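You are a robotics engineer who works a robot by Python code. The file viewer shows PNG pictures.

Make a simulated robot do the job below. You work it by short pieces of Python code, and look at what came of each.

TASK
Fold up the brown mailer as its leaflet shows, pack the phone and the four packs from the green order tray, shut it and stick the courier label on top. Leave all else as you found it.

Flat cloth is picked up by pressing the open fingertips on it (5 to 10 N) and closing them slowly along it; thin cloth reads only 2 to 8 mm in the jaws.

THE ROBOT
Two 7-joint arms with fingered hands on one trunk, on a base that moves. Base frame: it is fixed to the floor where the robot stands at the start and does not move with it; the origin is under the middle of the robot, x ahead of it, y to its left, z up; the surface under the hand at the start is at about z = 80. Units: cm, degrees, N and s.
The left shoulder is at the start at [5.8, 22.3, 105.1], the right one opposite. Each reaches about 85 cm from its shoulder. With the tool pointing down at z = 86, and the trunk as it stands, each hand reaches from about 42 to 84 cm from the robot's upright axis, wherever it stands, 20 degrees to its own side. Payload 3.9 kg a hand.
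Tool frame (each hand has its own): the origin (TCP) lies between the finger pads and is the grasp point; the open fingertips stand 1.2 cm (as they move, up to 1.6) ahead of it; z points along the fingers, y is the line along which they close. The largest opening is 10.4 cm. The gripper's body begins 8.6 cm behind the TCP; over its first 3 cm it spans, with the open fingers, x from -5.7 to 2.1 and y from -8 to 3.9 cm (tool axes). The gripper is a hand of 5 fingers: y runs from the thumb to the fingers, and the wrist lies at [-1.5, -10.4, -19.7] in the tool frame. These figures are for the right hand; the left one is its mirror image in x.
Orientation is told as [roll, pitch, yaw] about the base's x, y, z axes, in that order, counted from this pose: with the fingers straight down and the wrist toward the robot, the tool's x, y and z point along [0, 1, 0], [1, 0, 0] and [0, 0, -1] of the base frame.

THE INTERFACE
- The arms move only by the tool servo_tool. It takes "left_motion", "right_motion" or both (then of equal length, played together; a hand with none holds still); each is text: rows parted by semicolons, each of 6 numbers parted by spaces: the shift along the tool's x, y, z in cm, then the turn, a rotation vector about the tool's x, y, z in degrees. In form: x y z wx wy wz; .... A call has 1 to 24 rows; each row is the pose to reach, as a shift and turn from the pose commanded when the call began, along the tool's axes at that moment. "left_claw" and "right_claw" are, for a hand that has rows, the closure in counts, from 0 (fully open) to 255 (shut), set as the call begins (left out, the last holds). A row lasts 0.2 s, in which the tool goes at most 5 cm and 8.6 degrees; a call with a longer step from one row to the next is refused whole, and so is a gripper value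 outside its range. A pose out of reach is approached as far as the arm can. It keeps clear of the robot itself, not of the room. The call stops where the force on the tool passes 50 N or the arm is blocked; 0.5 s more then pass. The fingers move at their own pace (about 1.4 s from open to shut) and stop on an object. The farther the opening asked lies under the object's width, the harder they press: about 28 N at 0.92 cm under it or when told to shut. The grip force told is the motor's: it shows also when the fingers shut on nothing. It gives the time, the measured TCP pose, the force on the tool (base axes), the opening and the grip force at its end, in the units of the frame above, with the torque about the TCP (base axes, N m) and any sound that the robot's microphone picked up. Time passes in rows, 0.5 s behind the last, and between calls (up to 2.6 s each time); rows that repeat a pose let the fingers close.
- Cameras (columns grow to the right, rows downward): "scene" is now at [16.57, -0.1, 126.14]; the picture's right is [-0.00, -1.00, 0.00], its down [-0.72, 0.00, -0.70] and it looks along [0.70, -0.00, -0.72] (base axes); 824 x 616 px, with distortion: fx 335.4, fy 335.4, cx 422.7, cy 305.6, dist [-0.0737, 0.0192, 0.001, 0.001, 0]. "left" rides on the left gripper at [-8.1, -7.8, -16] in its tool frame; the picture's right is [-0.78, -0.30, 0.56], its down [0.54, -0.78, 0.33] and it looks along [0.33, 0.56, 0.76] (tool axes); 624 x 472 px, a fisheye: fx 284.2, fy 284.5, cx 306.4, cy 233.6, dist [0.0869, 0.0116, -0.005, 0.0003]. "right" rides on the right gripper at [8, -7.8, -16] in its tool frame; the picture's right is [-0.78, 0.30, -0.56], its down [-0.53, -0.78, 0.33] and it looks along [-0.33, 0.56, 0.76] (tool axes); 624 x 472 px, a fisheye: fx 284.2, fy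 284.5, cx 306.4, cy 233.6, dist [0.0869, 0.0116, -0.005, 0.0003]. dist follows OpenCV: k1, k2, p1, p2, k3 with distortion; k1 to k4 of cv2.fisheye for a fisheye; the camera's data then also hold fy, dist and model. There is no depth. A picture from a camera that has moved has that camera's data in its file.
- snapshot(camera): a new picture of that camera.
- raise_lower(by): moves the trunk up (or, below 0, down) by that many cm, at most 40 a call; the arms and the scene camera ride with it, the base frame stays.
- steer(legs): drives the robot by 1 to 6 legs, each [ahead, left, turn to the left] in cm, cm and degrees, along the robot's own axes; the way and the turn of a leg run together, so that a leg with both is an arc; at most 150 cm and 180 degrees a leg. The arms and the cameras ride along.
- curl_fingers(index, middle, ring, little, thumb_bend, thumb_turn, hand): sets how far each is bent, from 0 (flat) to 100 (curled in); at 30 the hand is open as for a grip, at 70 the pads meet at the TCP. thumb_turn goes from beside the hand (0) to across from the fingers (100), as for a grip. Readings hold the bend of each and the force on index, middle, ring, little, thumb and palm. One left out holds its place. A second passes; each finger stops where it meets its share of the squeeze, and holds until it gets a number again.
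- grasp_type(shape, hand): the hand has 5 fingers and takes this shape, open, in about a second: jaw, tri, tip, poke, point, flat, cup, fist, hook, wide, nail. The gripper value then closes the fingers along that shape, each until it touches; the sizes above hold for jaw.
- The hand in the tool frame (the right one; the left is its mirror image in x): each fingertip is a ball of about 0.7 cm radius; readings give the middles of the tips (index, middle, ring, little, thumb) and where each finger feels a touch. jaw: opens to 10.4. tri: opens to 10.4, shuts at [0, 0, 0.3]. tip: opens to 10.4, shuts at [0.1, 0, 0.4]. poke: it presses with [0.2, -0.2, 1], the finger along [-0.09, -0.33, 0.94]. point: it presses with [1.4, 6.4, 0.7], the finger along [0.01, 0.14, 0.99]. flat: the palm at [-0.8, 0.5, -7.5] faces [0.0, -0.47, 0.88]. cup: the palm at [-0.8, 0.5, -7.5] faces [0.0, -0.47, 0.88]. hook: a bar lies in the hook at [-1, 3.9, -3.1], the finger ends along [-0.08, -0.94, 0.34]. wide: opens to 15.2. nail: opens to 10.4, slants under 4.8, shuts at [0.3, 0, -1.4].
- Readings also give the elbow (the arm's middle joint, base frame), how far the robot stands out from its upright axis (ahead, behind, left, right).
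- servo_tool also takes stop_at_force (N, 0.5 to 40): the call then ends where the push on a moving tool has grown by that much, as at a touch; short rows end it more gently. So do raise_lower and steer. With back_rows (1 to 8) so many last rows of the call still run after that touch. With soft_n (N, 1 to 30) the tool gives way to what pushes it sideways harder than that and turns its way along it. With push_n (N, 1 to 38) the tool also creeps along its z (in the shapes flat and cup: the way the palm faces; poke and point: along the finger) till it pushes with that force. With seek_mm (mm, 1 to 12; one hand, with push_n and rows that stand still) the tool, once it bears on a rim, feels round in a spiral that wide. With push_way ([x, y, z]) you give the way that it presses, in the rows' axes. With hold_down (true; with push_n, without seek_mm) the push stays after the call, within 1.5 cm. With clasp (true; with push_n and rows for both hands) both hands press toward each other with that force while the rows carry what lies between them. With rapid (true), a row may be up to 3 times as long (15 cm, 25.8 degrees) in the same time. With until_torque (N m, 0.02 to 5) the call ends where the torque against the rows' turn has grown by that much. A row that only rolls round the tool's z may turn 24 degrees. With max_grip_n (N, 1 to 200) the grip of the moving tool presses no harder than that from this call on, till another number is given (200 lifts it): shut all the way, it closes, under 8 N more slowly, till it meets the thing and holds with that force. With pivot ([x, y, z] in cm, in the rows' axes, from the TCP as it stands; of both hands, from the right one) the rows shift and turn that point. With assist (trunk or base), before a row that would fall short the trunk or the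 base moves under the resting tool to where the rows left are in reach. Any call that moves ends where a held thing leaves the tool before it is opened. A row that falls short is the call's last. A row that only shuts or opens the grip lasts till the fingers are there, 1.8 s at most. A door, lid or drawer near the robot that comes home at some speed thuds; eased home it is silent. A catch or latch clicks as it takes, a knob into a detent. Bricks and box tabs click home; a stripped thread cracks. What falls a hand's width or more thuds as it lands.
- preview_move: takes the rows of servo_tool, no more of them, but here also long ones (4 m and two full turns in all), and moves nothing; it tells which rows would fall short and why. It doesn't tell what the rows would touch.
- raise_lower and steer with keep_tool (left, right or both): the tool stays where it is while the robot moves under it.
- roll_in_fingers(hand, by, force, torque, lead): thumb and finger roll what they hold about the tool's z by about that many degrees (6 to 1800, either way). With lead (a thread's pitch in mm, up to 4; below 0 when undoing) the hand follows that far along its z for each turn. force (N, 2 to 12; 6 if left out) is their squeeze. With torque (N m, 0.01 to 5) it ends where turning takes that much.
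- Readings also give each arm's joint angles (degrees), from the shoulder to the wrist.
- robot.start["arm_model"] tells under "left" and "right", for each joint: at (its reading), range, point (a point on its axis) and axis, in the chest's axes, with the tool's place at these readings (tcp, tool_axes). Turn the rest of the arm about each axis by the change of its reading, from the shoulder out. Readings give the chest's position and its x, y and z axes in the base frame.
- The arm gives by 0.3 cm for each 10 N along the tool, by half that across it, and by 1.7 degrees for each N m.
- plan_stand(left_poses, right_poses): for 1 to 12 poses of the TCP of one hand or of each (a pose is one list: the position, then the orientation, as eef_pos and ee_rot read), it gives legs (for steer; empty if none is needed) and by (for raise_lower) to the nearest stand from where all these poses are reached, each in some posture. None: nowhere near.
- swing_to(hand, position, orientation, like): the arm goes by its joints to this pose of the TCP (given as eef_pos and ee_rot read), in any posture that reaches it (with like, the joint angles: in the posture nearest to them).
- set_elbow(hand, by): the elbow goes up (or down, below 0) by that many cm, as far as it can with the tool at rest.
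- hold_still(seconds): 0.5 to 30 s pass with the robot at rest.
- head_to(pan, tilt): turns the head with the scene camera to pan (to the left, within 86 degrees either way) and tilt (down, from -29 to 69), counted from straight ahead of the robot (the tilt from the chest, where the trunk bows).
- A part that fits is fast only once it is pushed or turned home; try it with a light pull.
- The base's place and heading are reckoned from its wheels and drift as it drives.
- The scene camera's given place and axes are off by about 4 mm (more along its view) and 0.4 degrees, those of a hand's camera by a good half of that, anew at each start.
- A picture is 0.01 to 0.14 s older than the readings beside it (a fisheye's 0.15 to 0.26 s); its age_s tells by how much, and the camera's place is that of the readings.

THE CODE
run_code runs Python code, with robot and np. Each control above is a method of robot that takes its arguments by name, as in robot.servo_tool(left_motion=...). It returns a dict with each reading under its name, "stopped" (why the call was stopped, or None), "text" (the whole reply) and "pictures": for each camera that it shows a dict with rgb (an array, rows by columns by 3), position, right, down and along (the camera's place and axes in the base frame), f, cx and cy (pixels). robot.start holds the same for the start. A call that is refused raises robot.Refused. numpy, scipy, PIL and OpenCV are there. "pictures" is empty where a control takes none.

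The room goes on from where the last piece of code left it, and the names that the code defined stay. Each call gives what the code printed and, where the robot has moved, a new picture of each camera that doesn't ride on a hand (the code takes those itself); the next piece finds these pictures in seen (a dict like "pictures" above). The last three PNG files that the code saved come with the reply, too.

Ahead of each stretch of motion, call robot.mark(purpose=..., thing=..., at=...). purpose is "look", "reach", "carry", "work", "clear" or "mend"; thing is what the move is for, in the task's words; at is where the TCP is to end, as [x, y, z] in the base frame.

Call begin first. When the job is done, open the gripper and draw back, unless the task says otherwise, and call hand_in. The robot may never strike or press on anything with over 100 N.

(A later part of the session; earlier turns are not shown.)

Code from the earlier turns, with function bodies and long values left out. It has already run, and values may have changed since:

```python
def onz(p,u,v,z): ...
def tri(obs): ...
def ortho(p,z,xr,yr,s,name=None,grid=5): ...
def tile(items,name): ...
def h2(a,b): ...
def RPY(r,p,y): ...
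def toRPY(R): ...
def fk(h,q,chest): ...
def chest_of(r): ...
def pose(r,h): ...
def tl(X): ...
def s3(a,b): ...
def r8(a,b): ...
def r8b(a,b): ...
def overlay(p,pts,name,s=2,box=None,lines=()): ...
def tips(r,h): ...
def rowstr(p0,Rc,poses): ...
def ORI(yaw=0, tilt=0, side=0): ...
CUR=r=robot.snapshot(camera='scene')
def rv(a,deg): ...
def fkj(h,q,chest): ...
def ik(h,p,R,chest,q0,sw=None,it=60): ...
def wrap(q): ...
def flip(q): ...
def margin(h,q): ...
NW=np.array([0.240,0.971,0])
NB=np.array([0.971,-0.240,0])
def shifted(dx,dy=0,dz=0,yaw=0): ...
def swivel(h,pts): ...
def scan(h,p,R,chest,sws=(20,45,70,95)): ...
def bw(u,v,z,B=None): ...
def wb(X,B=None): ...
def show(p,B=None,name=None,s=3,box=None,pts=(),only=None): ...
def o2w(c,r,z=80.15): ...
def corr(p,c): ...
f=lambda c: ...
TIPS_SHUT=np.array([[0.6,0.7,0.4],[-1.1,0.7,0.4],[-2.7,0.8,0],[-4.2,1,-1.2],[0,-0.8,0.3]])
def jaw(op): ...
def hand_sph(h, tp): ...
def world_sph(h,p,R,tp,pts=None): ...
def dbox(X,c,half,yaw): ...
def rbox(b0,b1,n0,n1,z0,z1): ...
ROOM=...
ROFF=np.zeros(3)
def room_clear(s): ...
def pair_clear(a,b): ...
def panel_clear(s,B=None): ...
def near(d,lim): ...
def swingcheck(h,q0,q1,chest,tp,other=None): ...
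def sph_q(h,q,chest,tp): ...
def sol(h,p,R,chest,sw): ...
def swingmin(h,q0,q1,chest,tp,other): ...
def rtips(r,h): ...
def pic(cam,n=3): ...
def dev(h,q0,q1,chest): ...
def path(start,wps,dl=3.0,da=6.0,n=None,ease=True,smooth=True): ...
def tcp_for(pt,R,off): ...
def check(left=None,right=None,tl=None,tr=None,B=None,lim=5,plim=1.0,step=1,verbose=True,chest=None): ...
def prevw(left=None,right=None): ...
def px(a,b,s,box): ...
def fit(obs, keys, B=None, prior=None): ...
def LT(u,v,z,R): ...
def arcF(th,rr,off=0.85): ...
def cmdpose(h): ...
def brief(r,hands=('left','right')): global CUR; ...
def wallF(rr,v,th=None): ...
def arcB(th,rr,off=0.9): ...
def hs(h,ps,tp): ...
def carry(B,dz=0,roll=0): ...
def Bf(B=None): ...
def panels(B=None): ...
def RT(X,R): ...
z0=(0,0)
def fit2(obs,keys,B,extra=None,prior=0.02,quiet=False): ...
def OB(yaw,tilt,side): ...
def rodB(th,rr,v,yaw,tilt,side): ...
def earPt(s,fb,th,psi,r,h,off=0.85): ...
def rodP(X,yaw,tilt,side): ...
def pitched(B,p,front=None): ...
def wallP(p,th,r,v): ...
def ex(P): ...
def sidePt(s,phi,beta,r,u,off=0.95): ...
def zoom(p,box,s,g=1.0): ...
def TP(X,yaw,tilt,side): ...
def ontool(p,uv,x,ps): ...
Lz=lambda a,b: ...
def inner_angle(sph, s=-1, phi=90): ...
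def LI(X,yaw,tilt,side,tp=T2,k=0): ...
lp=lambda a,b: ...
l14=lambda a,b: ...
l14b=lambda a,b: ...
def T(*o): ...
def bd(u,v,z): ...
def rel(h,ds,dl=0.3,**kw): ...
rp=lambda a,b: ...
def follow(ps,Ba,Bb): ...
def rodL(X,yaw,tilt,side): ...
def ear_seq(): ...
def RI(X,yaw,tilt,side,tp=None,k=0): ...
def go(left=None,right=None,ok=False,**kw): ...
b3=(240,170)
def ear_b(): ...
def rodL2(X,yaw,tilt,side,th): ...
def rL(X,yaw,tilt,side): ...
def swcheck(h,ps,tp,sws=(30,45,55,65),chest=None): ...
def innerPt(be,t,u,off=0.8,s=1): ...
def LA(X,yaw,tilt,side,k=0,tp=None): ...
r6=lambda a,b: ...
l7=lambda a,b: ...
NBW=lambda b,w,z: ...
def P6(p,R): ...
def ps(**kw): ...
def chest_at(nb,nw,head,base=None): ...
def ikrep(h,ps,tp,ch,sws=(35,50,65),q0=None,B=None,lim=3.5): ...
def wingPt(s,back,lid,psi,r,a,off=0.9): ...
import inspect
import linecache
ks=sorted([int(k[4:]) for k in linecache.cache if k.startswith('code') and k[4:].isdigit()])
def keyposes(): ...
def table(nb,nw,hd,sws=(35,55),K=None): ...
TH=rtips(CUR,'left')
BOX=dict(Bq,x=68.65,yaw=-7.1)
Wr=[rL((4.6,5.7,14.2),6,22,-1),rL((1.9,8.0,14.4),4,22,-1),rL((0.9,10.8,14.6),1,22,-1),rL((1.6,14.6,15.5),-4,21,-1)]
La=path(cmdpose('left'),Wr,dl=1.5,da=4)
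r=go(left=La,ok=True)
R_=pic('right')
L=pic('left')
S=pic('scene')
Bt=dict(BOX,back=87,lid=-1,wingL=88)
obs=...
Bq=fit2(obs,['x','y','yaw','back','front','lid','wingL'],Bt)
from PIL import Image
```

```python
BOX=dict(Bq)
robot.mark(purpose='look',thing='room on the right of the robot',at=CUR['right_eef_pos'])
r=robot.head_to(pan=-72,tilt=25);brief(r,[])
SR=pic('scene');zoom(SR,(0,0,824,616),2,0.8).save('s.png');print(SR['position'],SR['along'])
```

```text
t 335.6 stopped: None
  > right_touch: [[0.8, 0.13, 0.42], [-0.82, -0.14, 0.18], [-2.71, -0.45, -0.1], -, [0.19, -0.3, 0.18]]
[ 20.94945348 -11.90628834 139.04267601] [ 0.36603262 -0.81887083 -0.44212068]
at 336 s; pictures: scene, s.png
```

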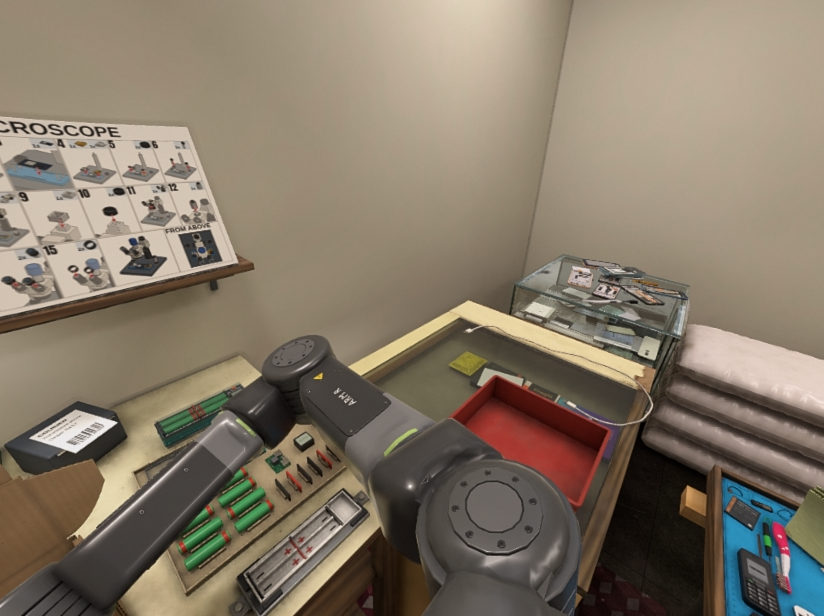

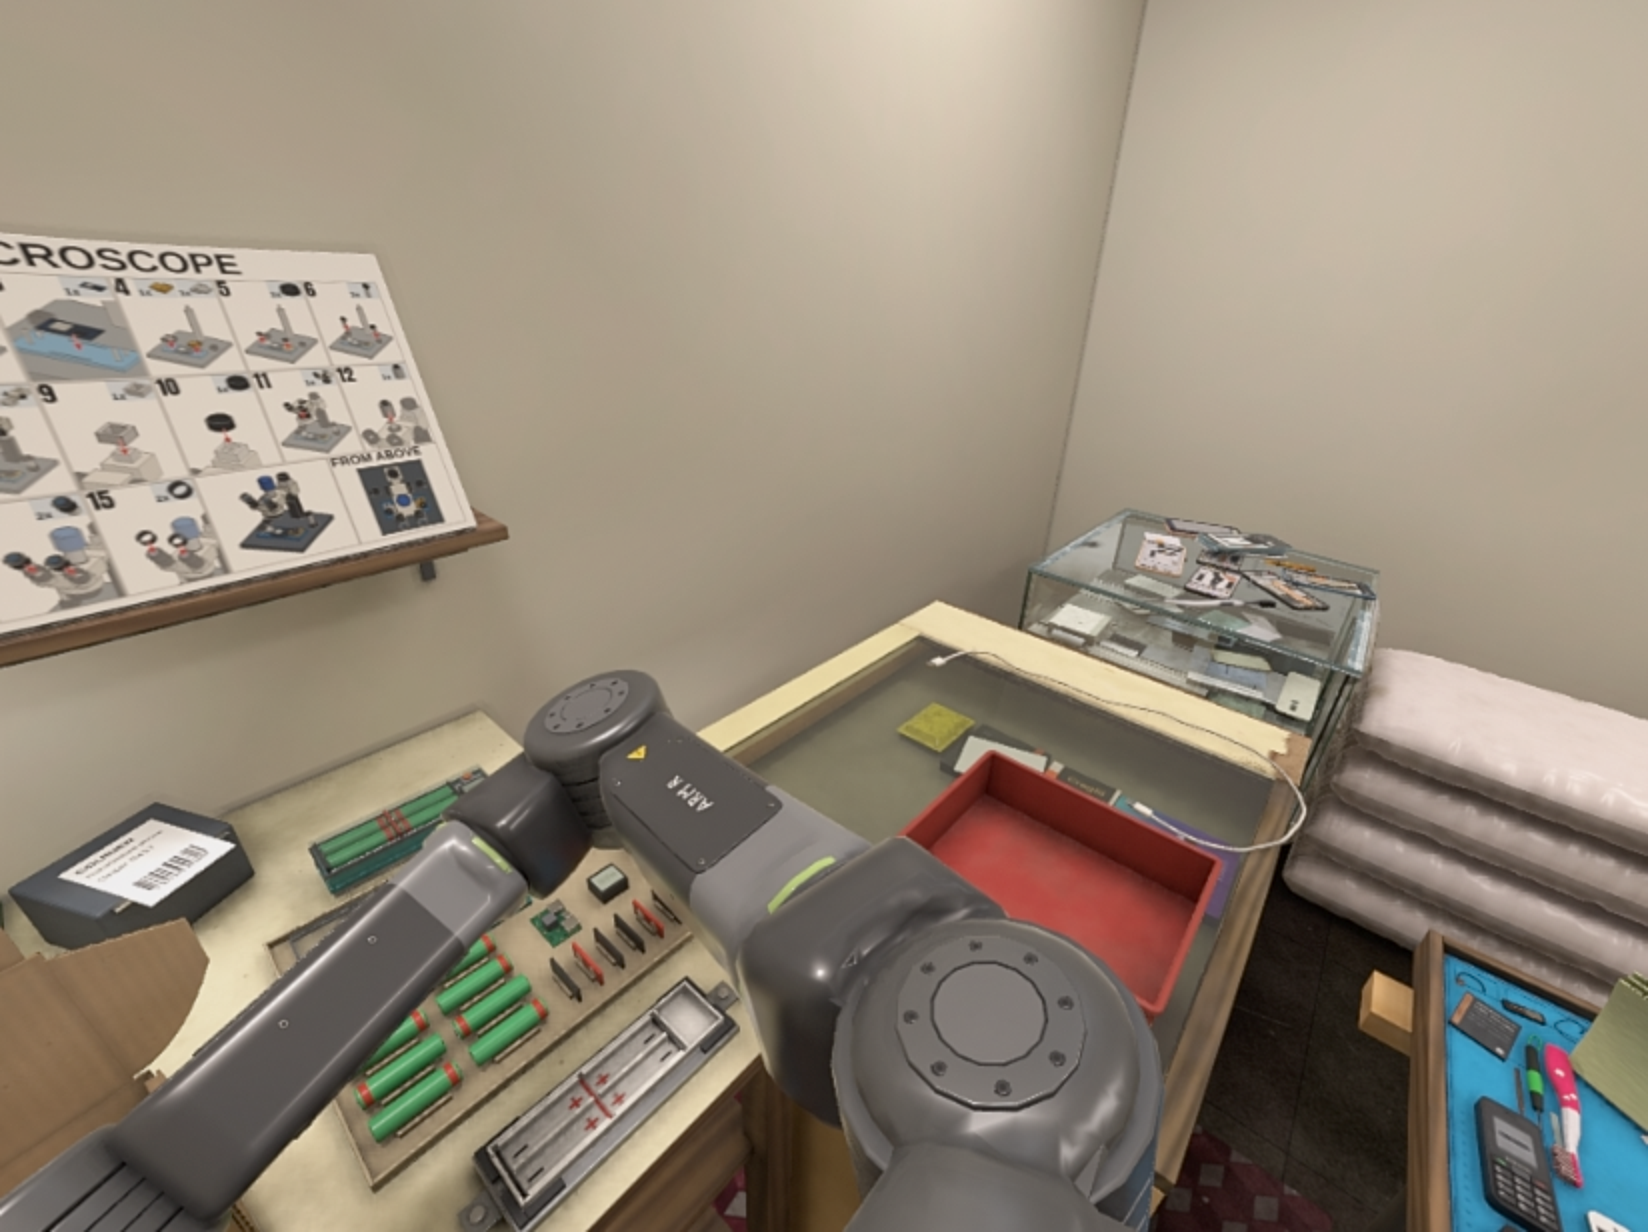

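```python
f=lambda X:(round(X@NB,1),round(X@NW,1),round(X[2],1))
for nm,uv in [('cab far right',(938,600)),('cab near right',(1308,740)),('cab near edge',(1160,1180)),('cab far edge',(700,735))]:
    print(nm,f(onz(SR,uv[0]/2,uv[1]/2,90)))
b=onz(SR,982/2,792/2,90.3);print('tub inner bottom corner',f(b))
for z in (94,95,96,97,98):
    print(z,[f(onz(SR,u/2,v/2,z)) for u,v in [(993,752),(1222,862),(1157,1012),(903,833)]])
for z in (75,80,85):
    print('table2',z,[f(onz(SR,u/2,v/2,z)) for u,v in [(1428,932),(1410,1225),(1362,1020)]])
S0=robot.start['pictures']['scene']
print('cab corner',[np.round(x,1) for x in tri([(S0,700,255),(S,0,0)])][:0])
```

```text
cab far right (np.float64(75.9), np.float64(-100.1), np.float64(90.0))
cab near right (np.float64(18.1), np.float64(-99.6), np.float64(90.0))
cab near edge (np.float64(18.5), np.float64(-36.6), np.float64(90.0))
cab far edge (np.float64(75.4), np.float64(-46.9), np.float64(90.0))
tub inner bottom corner (np.float64(45.4), np.float64(-61.1), np.float64(90.3))
94 [(np.float64(46.1), np.float64(-63.5), np.float64(94.0)), (np.float64(22.2), np.float64(-63.6), np.float64(94.0)), (np.float64(22.4), np.float64(-44.7), np.float64(94.0)), (np.float64(46.4), np.float64(-46.9), np.float64(94.0))]
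95 [(np.float64(45.5), np.float64(-62.3), np.float64(95.0)), (np.float64(22.2), np.float64(-62.4), np.float64(95.0)), (np.float64(22.4), np.float64(-43.9), np.float64(95.0)), (np.float64(45.9), np.float64(-46.0), np.float64(95.0))]
96 [(np.float64(45.0), np.float64(-61.0), np.float64(96.0)), (np.float64(22.3), np.float64(-61.1), np.float64(96.0)), (np.float64(22.4), np.float64(-43.0), np.float64(96.0)), (np.float64(45.4), np.float64(-45.1), np.float64(96.0))]
97 [(np.float64(44.5), np.float64(-59.7), np.float64(97.0)), (np.float64(22.3), np.float64(-59.8), np.float64(97.0)), (np.float64(22.4), np.float64(-42.2), np.float64(97.0)), (np.float64(44.8), np.float64(-44.2), np.float64(97.0))]
98 [(np.float64(44.0), np.float64(-58.5), np.float64(98.0)), (np.float64(22.3), np.float64(-58.6), np.float64(98.0)), (np.float64(22.5), np.float64(-41.3), np.float64(98.0)), (np.float64(44.3), np.float64(-43.3), np.float64(98.0))]
table2 75 [(np.float64(-0.9), np.float64(-92.8), np.float64(75.0)), (np.float64(0.2), np.float64(-55.9), np.float64(75.0)), (np.float64(4.7), np.float64(-74.1), np.float64(75.0))]
table2 80 [(np.float64(1.0), np.float64(-86.1), np.float64(80.0)), (np.float64(2.0), np.float64(-52.1), np.float64(80.0)), (np.float64(6.2), np.float64(-68.8), np.float64(80.0))]
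table2 85 [(np.float64(2.9), np.float64(-79.4), np.float64(85.0)), (np.float64(3.8), np.float64(-48.2), np.float64(85.0)), (np.float64(7.6), np.float64(-63.6), np.float64(85.0))]
cab corner []
at 336 s; pictures: none, as the robot has not moved
```

```python
ROOM['tub']=(NBW(33.8,-52,93)-ROFF,np.array([12.5,10,3.3]),-13.9);ROOM['table2']=(NBW(-25,-75,40)-ROFF,np.array([31,26,43.]),-13.9)
print(ROFF)
BT=dict(BOX,yaw=-14);c=NBW(66,9.3,0);BT.update(x=c[0],y=c[1])
pr=pose(CUR,'right');tg=follow(pr,BOX,BT);print(pr[0],tg[0])
Rb=[pr]*2+path(pr,[tg],dl=1.0,da=2);print(len(Rb));check(right=Rb,tr=TIPS_SHUT,lim=3.4,plim=0,step=4)
robot.mark(purpose='carry',thing='brown mailer',at=tg[0].round(1).tolist())
r=go(right=Rb,keep=True,prev=True,push_n=3,push_way=list(pr[1].T@[0,0,-1]))
BOX=dict(BT)
R_=pic('right');L=pic('left')
show(R_,BOX,'r.png',2);show(L,BOX,'l.png',2)
```

```text
[0. 0. 0.]
[62.16 -6.59 84.11] [59.27088488 -9.81089452 84.11      ]
8
0  r:[62.2 -6.6 84.1] {'table': 3.0} pair 12.6
4  r:[60.7 -8.2 84.1] {'table': 3.0} pair 14.0
7  r:[59.3 -9.8 84.1] {'table': 3.0} pair 15.4
t 337.6 stopped: None
right [59.23, -10.03, 84.21] [0.5, -0.2, -5.5] F [1.2, 1.3, 2.6] op 0.0 g 27.5 ff [16.0, 6.5, 3.1, 0.0, 25.4, 0.0] q [80, 39, -98, 124, 36, -90, 103] sw 90 {}
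  > right_touch: [[0.84, 0.23, 0.44], [-0.86, -0.09, 0.3], [-2.72, -0.24, 0.06], -, [0.2, -0.26, 0.21]]
at 338 s; pictures: scene, r.png, l.png
```

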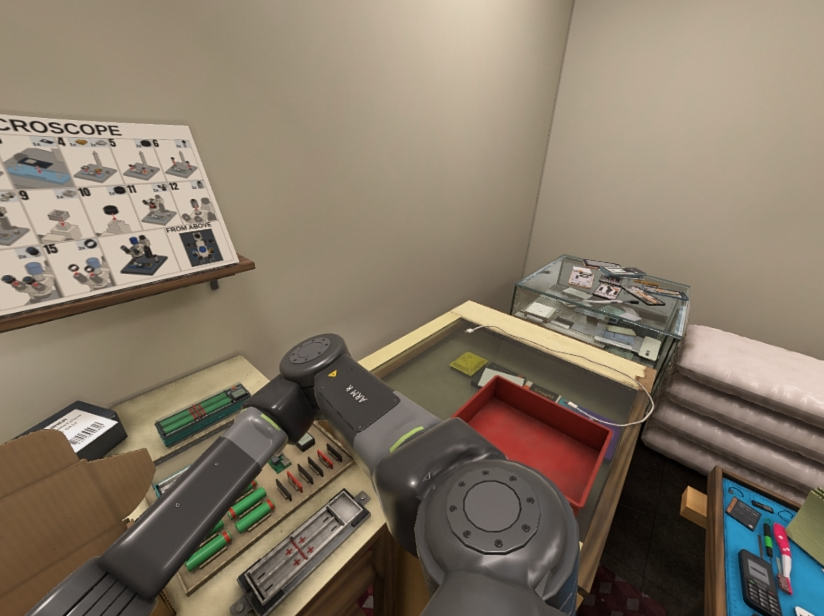

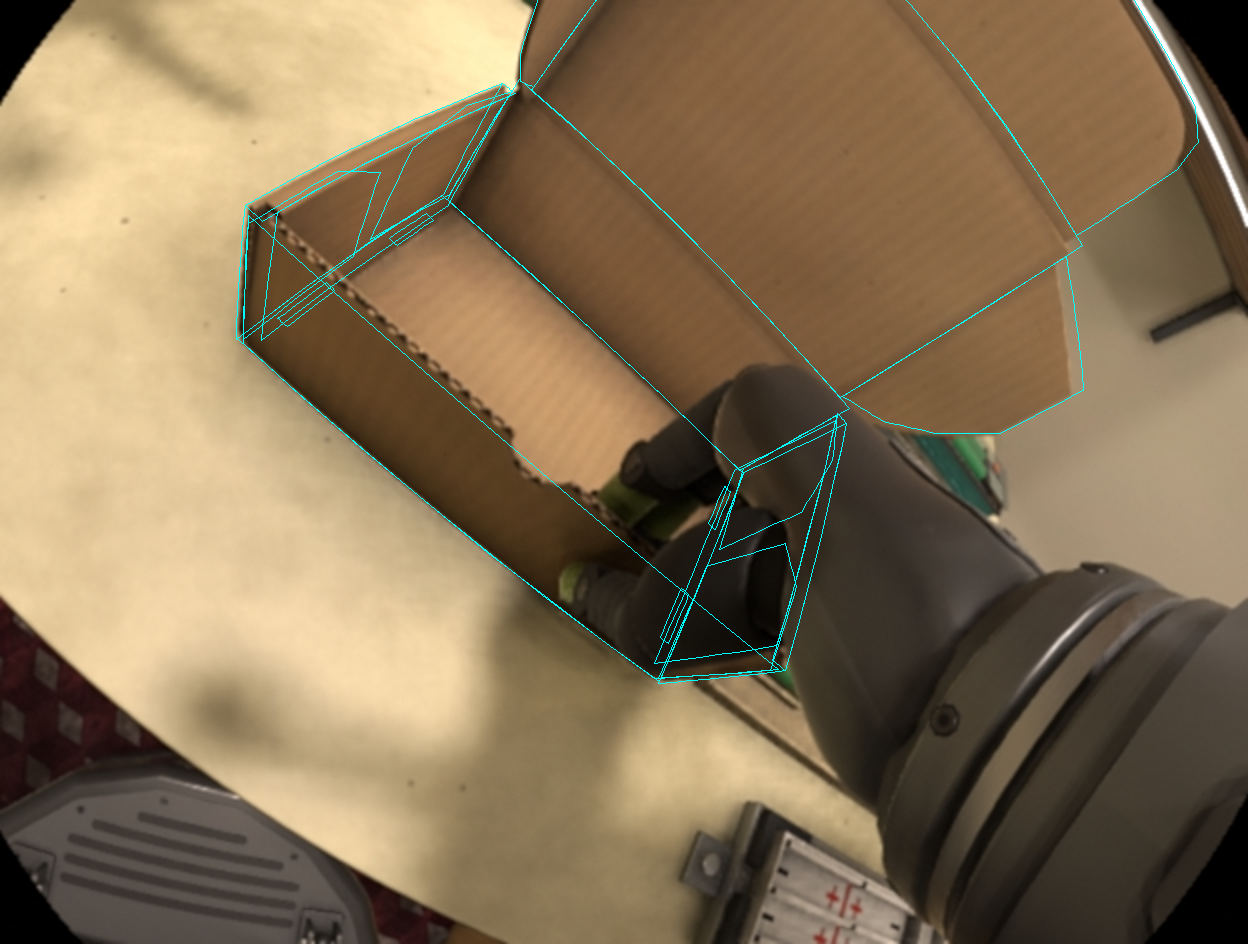

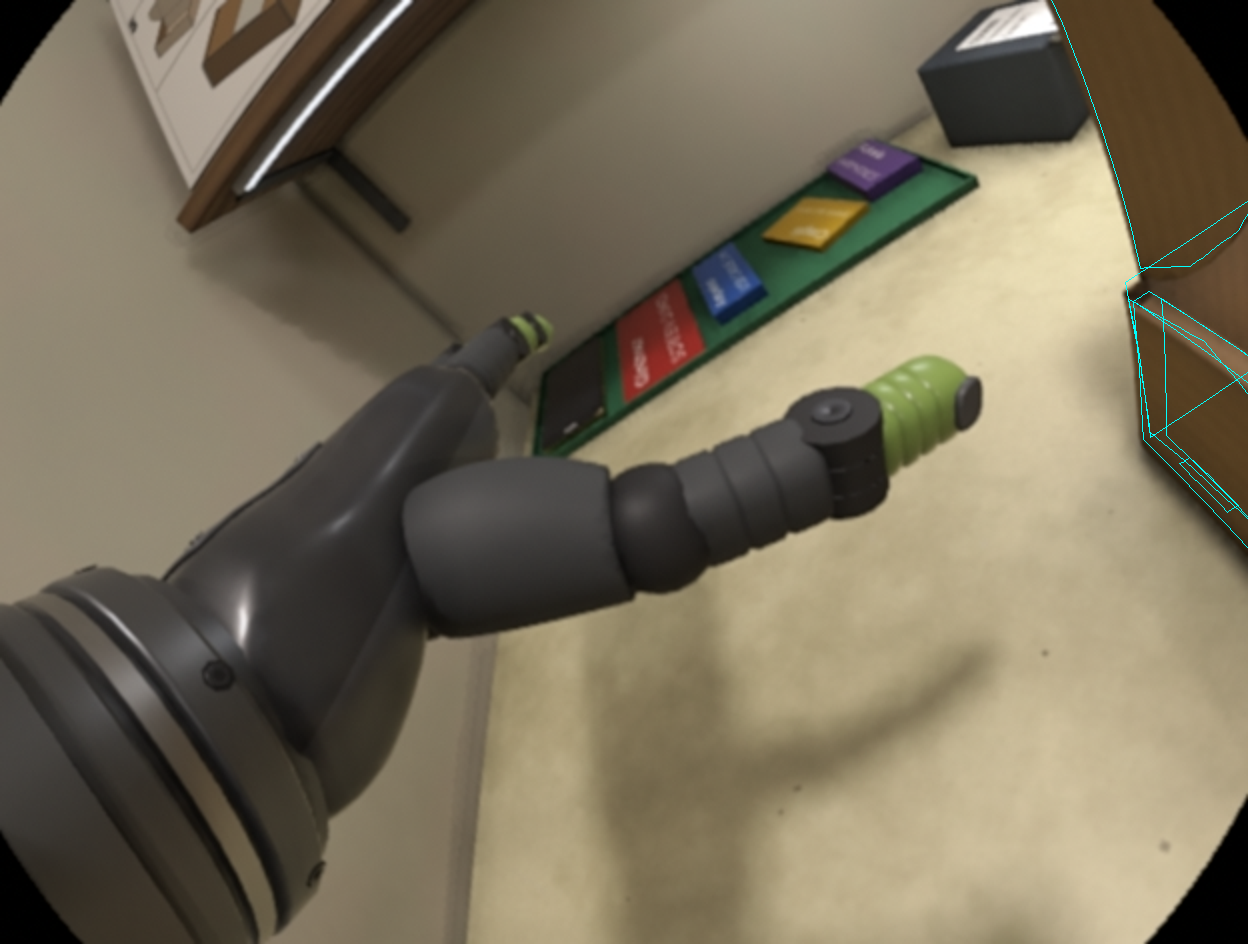

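```python
pr=pose(CUR,'right');pl=pose(CUR,'left')
Rb=[pr]*3+path(pr,[(pr[0]+[0,0,5],pr[1]),(pr[0]+[1.0,-0.8,11],ORI(-5,7,0))],dl=2.0,da=3)
PK=(NBW(79.5,34,90.5),ORI(-14,20,0))
La=path(pl,[PK],n=len(Rb));print(len(Rb))
check(left=La,right=Rb,tl=jaw(2.2),tr=jaw(2.6),lim=3.4,plim=1.0,step=3)
for st in [(18.5,2,-38)]:
    for t in (0,.33,.66,1):
        ch=chest_at(15.3+t*(st[0]-15.3),0.1+t*(st[1]-0.1),7.6+t*(st[2]-7.6));print(t,ikrep('left',PK,jaw(2.2),ch,(35,55,70),B=BOX))
```

```text
10
0  l:[79.3 20.4 89.6] {}{} r:[ 59.2 -10.   84.2] {'table': 3.1}{'front': (0.8, 28), 'pR': (0.6, 23), 'iR': (0.6, 22)} pair 15.3
3  l:[81.3 18.3 89.9] {}{} r:[ 59.2 -10.   85.3] {}{'front': (0.8, 28), 'pR': (0.6, 21), 'iR': (0.6, 21)} pair 15.1
6  l:[83.8 15.6 90.3] {}{} r:[ 59.3 -10.1  90.8] {}{} pair 16.3
9  l:[85.4 13.9 90.5] {}{} r:[ 60.2 -10.8  95.2] {}{} pair 17.2
0 
    sw35 [59, 11, -35, 63, 31, -51, 6] m34 d56 {}
    sw55 [67, 18, -55, 63, 40, -44, 18] m41 d56 {}
    sw70 [74, 21, -70, 63, 45, -39, 27] m44 d56 {}
0.33 
    sw35 [44, 28, -21, 86, 27, -60, 13] m51 d49 {}
    sw55 [52, 39, -41, 86, 33, -53, 27] m58 d49 {}
    sw70 [62, 45, -59, 86, 36, -47, 39] m58 d49 {'wallL': 2.4}
0.66 
    sw35 [23, 38, 3, 103, 27, -66, 15] m41 d42 {}
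    sw55 [25, 53, -12, 103, 31, -58, 31] m41 d42 {'wallL': 2.8}
    sw70 [32, 63, -28, 103, 32, -52, 43] m41 d42 {'wallL': -0.2}
1 
    sw35 [-3, 37, 34, 116, 30, -70, 13] m28 d37 {}
    sw55 [-15, 51, 31, 116, 32, -60, 29] m28 d37 {'wallL': 3.1}
    sw70 [-26, 61, 32, 116, 32, -53, 43] m28 d37 {'wallL': -0.3}
at 338 s; pictures: none, as the robot has not moved
```

```python
PK=(NBW(81,32.5,90),ORI(-14,20,0))
La=[pl]*1+path(pl,[PK],n=len(Rb)-1)
robot.mark(purpose='clear',thing='brown mailer',at=Rb[-1][0].round(1).tolist())
r=go(left=La,right=Rb,left_claw=200,right_claw=185,ok=True)
print(CUR['left_fingertips'],CUR['left_shape'])
R_=pic('right');L=pic('left',4)
show(R_,BOX,'r.png',2);show(L,BOX,'l.png',2)
```

```text
t 340.9 stopped: None
left [86.23, 11.94, 89.98] [0.5, -19.7, -14.4] F [0.9, 1.0, -0.5] op 2.39 g 0.1 ff [0.0, 0.1, 0.1, 0.0, 0.0, 0.0] q [62, 10, -40, 60, 31, -48, 9] sw 39 {}
right [60.38, -10.64, 95.19] [-0.5, -7.1, -4.9] F [0.3, -0.1, 0.5] op 2.63 g 0.0 ff [0.0, 0.0, 0.1, 0.0, 0.1, 0.0] q [92, 40, -91, 130, 44, -99, 99] sw 90 {}
[[-0.64, 1.79, 0.38], [1.1, 1.81, 0.34], [2.76, 1.92, -0.01], [4.25, 2.1, -1.18], [0.04, -1.94, 0.38]] jaw
at 341 s; pictures: scene, r.png, l.png
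```

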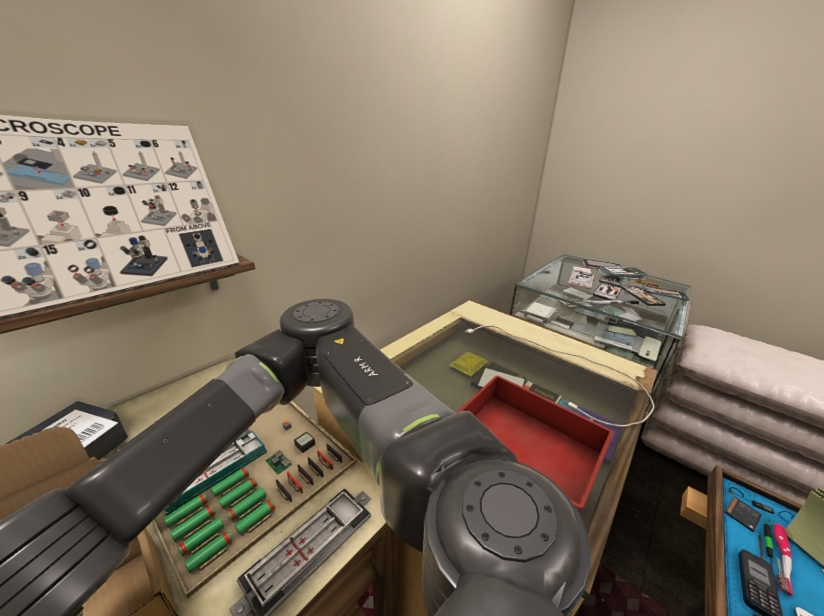

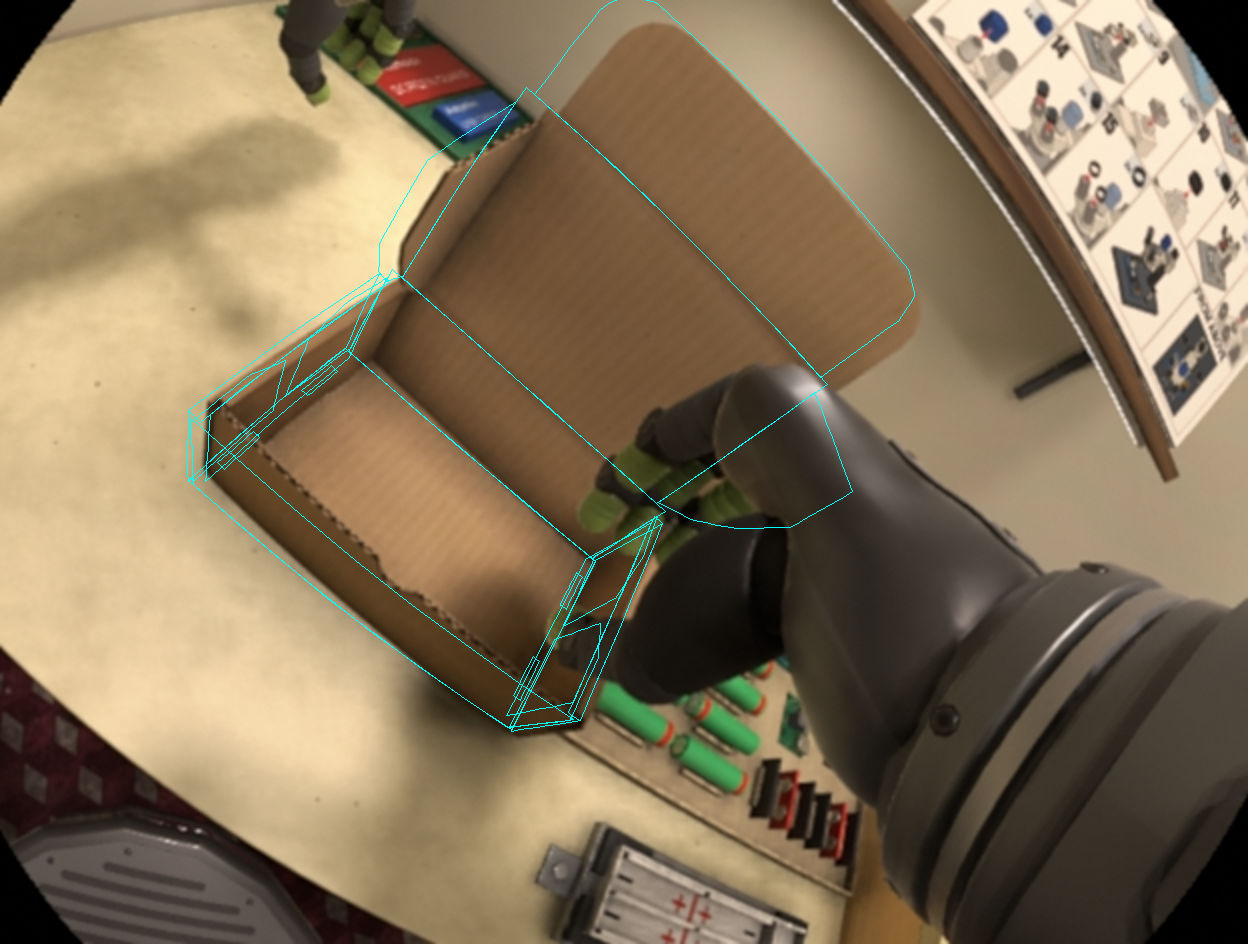

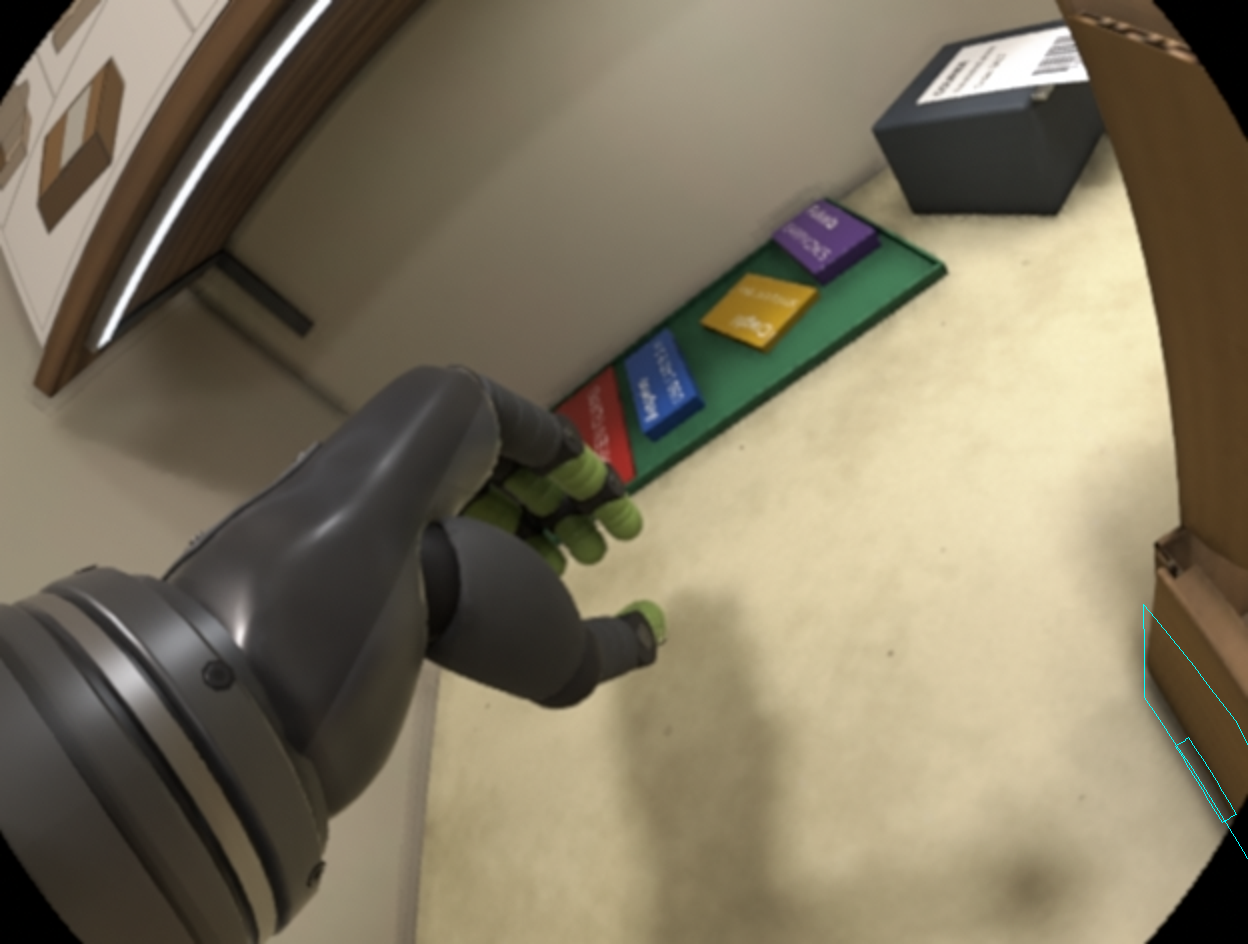

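```python
obs=[(R_,px(208,402,2,z0),'front',2),(R_,px(206,474,2,z0),'base',3),(R_,px(512,733,2,z0),'base',0),(R_,px(583,724,2,z0),'front',3),(R_,px(374,363,2,z0),'base',2),(R_,px(447,171,2,z0),'wingL',4),(R_,px(402,248,2,z0),'wingL',3),(L,px(1156,546,2,z0),'back',2),(L,px(1148,672,2,z0),'base',2)]
Bq=fit2(obs[:4]+obs[5:],['x','y','yaw','lid'],BOX)
print([f(p) for p in panels(Bq)['base']])
BOX=dict(Bq);LPRE=L
robot.mark(purpose='reach',thing='green order tray',at=CUR['left_eef_pos'])
r=robot.steer(legs=[[3.4,1.4,-45]],keep_tool='left');brief(r);print(CUR['robot x, y, heading'],CUR['chest position'])
r=robot.head_to(pan=40,tilt=45);brief(r,[])
S=pic('scene',3);L=pic('left',4)
show(S,BOX,'s.png',3,(150,120,700,520));show(L,BOX,'l.png',2)
```

```text
{'x': 66.48, 'y': -7.48, 'yaw': -16.47, 'lid': -0.37} res [[1.6, 5.0], [-0.6, 0.2], [1.6, 1.0], [-2.5, 0.8], [0.6, -0.4], [-0.8, 0.8], [-1.4, -0.3], [-0.8, 0.1]]
[(np.float64(59.4), np.float64(-1.8), np.float64(80.2)), (np.float64(72.3), np.float64(-2.4), np.float64(80.2)), (np.float64(73.3), np.float64(19.2), np.float64(80.2)), (np.float64(60.4), np.float64(19.8), np.float64(80.2))]
t 347.6 stopped: None
left [85.61, 14.03, 89.85] [0.3, -20.1, -12.8] F [0.2, -0.8, 0.2] op 2.39 g 0.1 ff [0.0, 0.1, 0.0, 0.0, 0.0, 0.1] q [-20, 64, 24, 114, 30, -53, 45] sw 71 {'wallL': -0.3}
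right [46.45, -39.2, 94.98] [-0.4, -7.2, -48.2] F [-0.2, -0.3, 0.1] op 2.63 g 0.0 ff [0.0, 0.1, 0.0, 0.0, 0.1, 0.1] q [92, 40, -91, 130, 44, -98, 99] sw 90 {}
[18.49, -3.05, -35.6] [17.58, -2.11, 115.01]
t 349.9 stopped: None
at 350 s; pictures: scene, s.png, l.png
```

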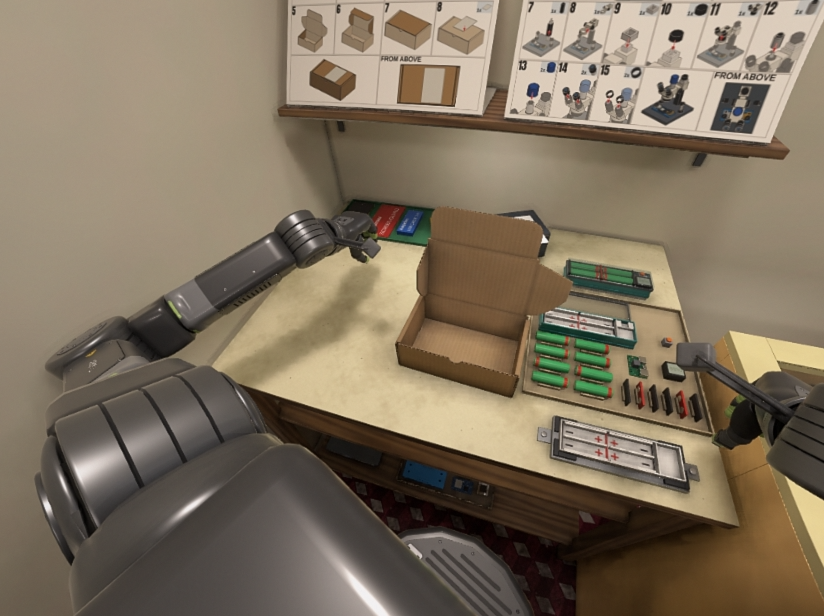

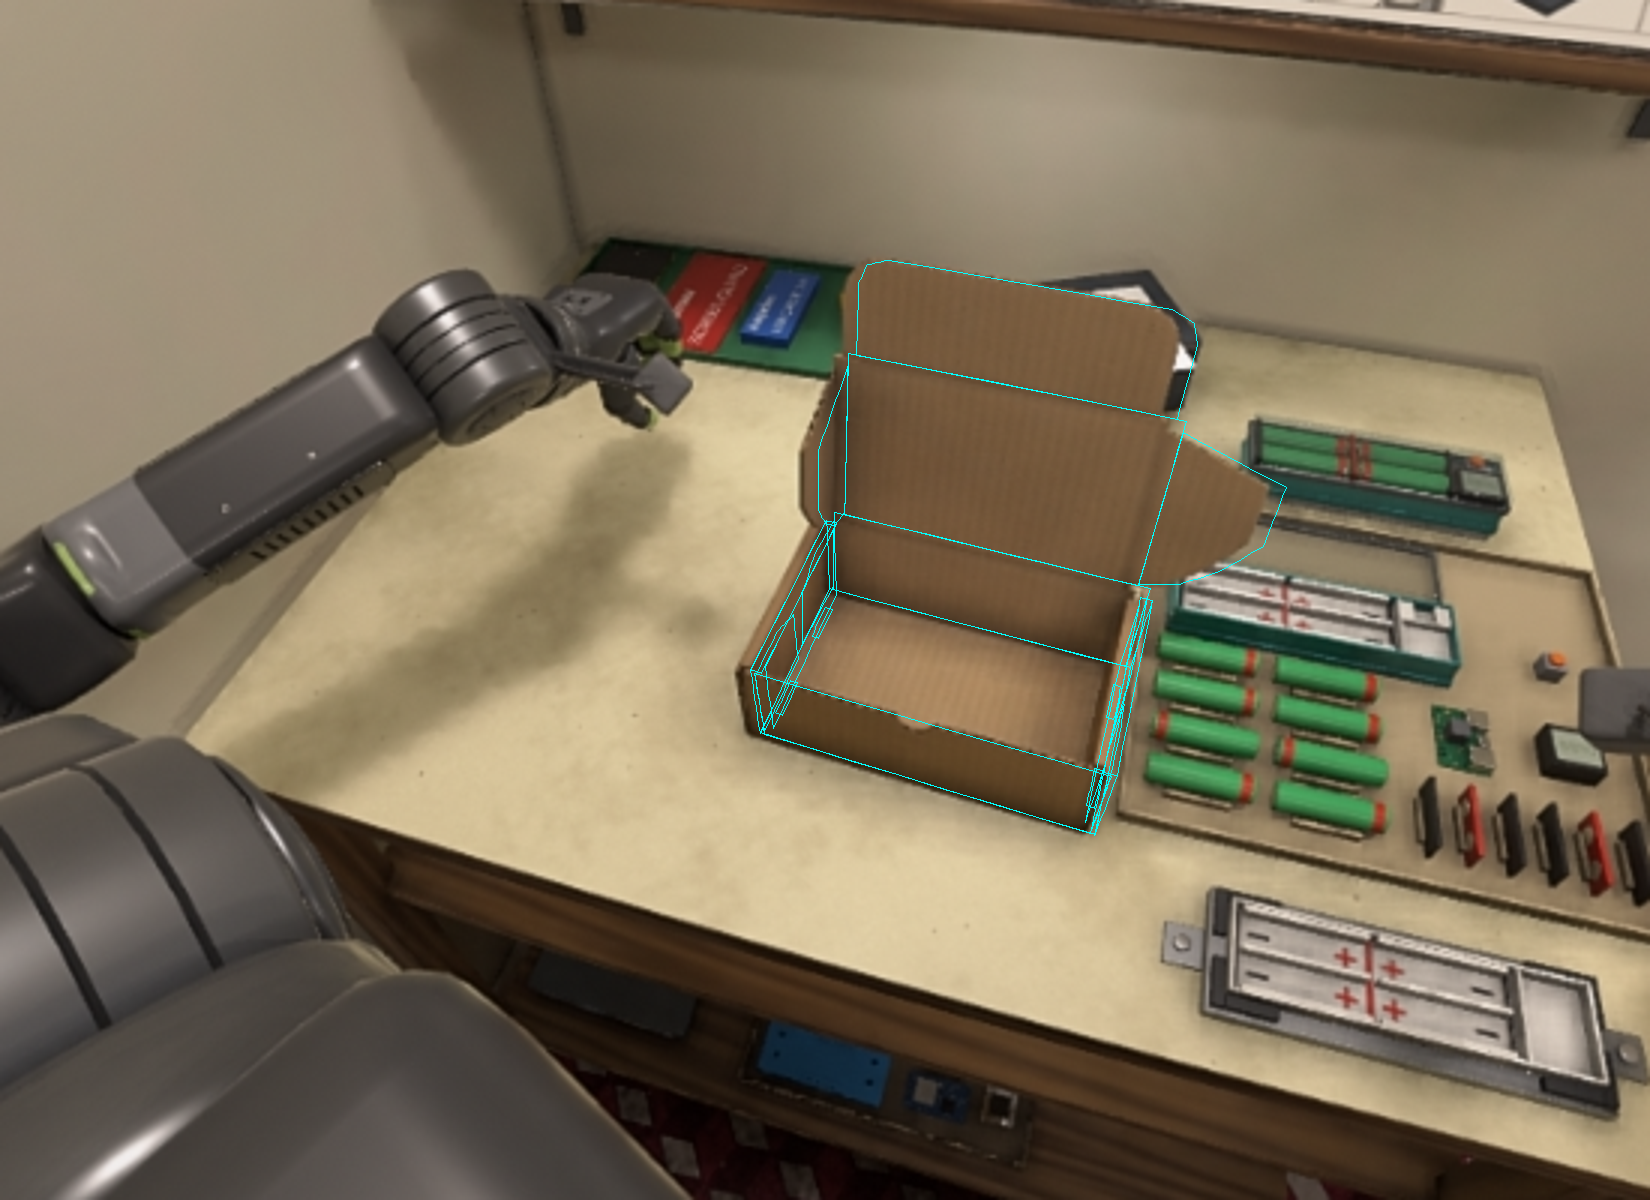

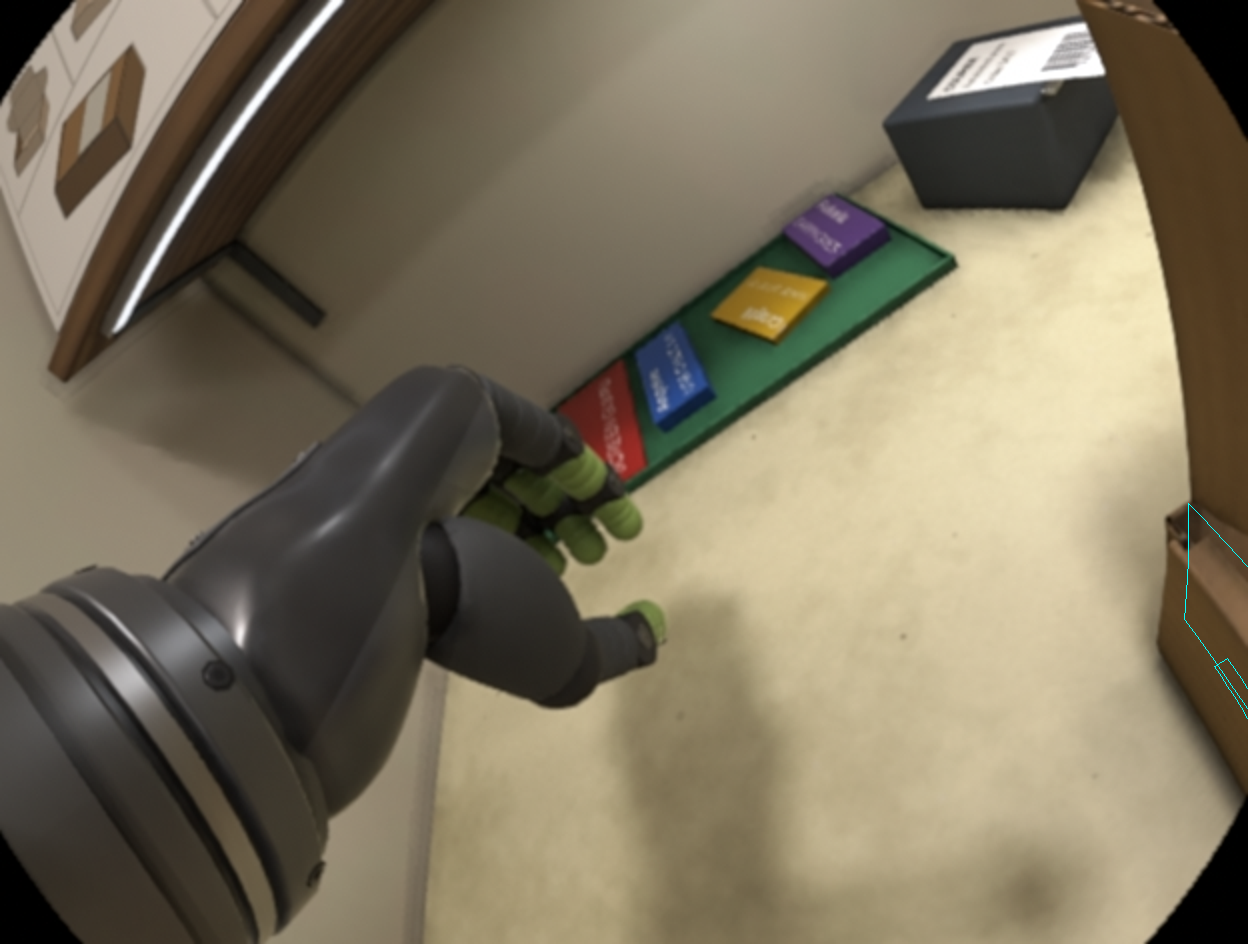

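```python
import cv2
# drift: planar transform old->new from table-plane features of the left camera before/after the drive
def gray(p): return cv2.cvtColor(np.asarray(p['rgb']).astype(np.uint8),cv2.COLOR_RGB2GRAY)
pts0=np.array([[945,270],[879,240],[820,281],[818,289],[766,349],[701,323],[750,273],[703,405],[654,440],[667,328],[826,199],[916,213],[1056,213],[890,653],[741,447],[667,731]],np.float32)/2
zs=[81,82.2,80.4,81,81,81,81,80.4,80.4,81.6,82.3,80,80,80,80,80]
p1,st,er=cv2.calcOpticalFlowPyrLK(gray(LPRE),gray(L),pts0.reshape(-1,1,2),None,winSize=(21,21),maxLevel=2)
p1=p1.reshape(-1,2)
A=np.array([onz(LPRE,*a,z) for a,z in zip(pts0,zs)]);B_=np.array([onz(L,*a,z) for a,z in zip(p1,zs)])
def rigid(A,B):
    a,b=A[:,:2].mean(0),B[:,:2].mean(0);H=(A[:,:2]-a).T@(B[:,:2]-b);th=np.arctan2(H[0,1]-H[1,0],H[0,0]+H[1,1]);Rz=rv([0,0,1],np.degrees(th))
    t=np.r_[b,0]-Rz@np.r_[a,0];return Rz,t,np.degrees(th)
Rd,td,thd=rigid(A,B_);print(thd,td,np.round(A@Rd.T+td-B_,2)[:,:2].tolist())
print('shift at tray',(Rd@NBW(97,33,0)+td-NBW(97,33,0)),'at box',(Rd@NBW(66,9,0)+td-NBW(66,9,0)),'at base',Rd@NBW(18,2,0)+td-NBW(18,2,0))
b4=(150,120)
obs=[(S,px(737,668,3,b4),'front',2),(S,px(748,734,3,b4),'base',3),(S,px(1080,828,3,b4),'base',0),(S,px(1102,768,3,b4),'front',3),(S,px(836,354,3,b4),'lid',2),(S,px(1169,420,3,b4),'lid',3),(S,px(1270,486,3,b4),'wingR',4),(S,px(1131,584,3,b4),'back',3),(S,px(801,449,3,b4),'wingL',4),(L,px(1168,521,2,z0),'back',2),(L,px(1158,645,2,z0),'base',2)]
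Bq=fit2(obs,['x','y','yaw','back','lid','front'],BOX)
print(Rd@np.array([BOX['x'],BOX['y'],0])+td)
zoom(S,(320,180,470,270),10,0.8).save('s.png');zoom(L,(270,80,500,260),6,0.8).save('l.png')
```

```text
22.012729420390958 [  1.91167297 -37.35559615   0.        ] [[-1.1, -1.87], [-1.44, -0.05], [-2.98, 1.28], [-3.22, 0.63], [-5.21, -0.1], [-6.07, 3.13], [-4.01, 3.68], [-7.29, -0.1], [-8.79, 0.07], [-7.02, 3.77], [-1.03, 3.51], [0.24, 1.31], [1.8, -2.22], [-7.21, -7.18], [-6.99, -2.08], [60.32, -3.79]]
shift at tray [-8.81634814  0.27657424  0.        ] at box [ -0.25607623 -12.00810358   0.        ] at base [  1.49384995 -30.45135713   0.        ]
{'x': 66.67, 'y': -6.61, 'yaw': -15.84, 'back': 86.42, 'lid': -3.48, 'front': 90.43} res [[1.8, 0.3], [-0.0, -0.8], [0.6, 0.6], [-1.6, -0.0], [-1.6, -0.2], [-0.3, -0.4], [-0.7, -0.5], [1.0, 1.2], [0.0, 0.3], [0.9, -1.0], [-1.2, 0.8]]
[ 66.34891928 -19.37276857   0.        ]
at 350 s; pictures: s.png, l.png
```

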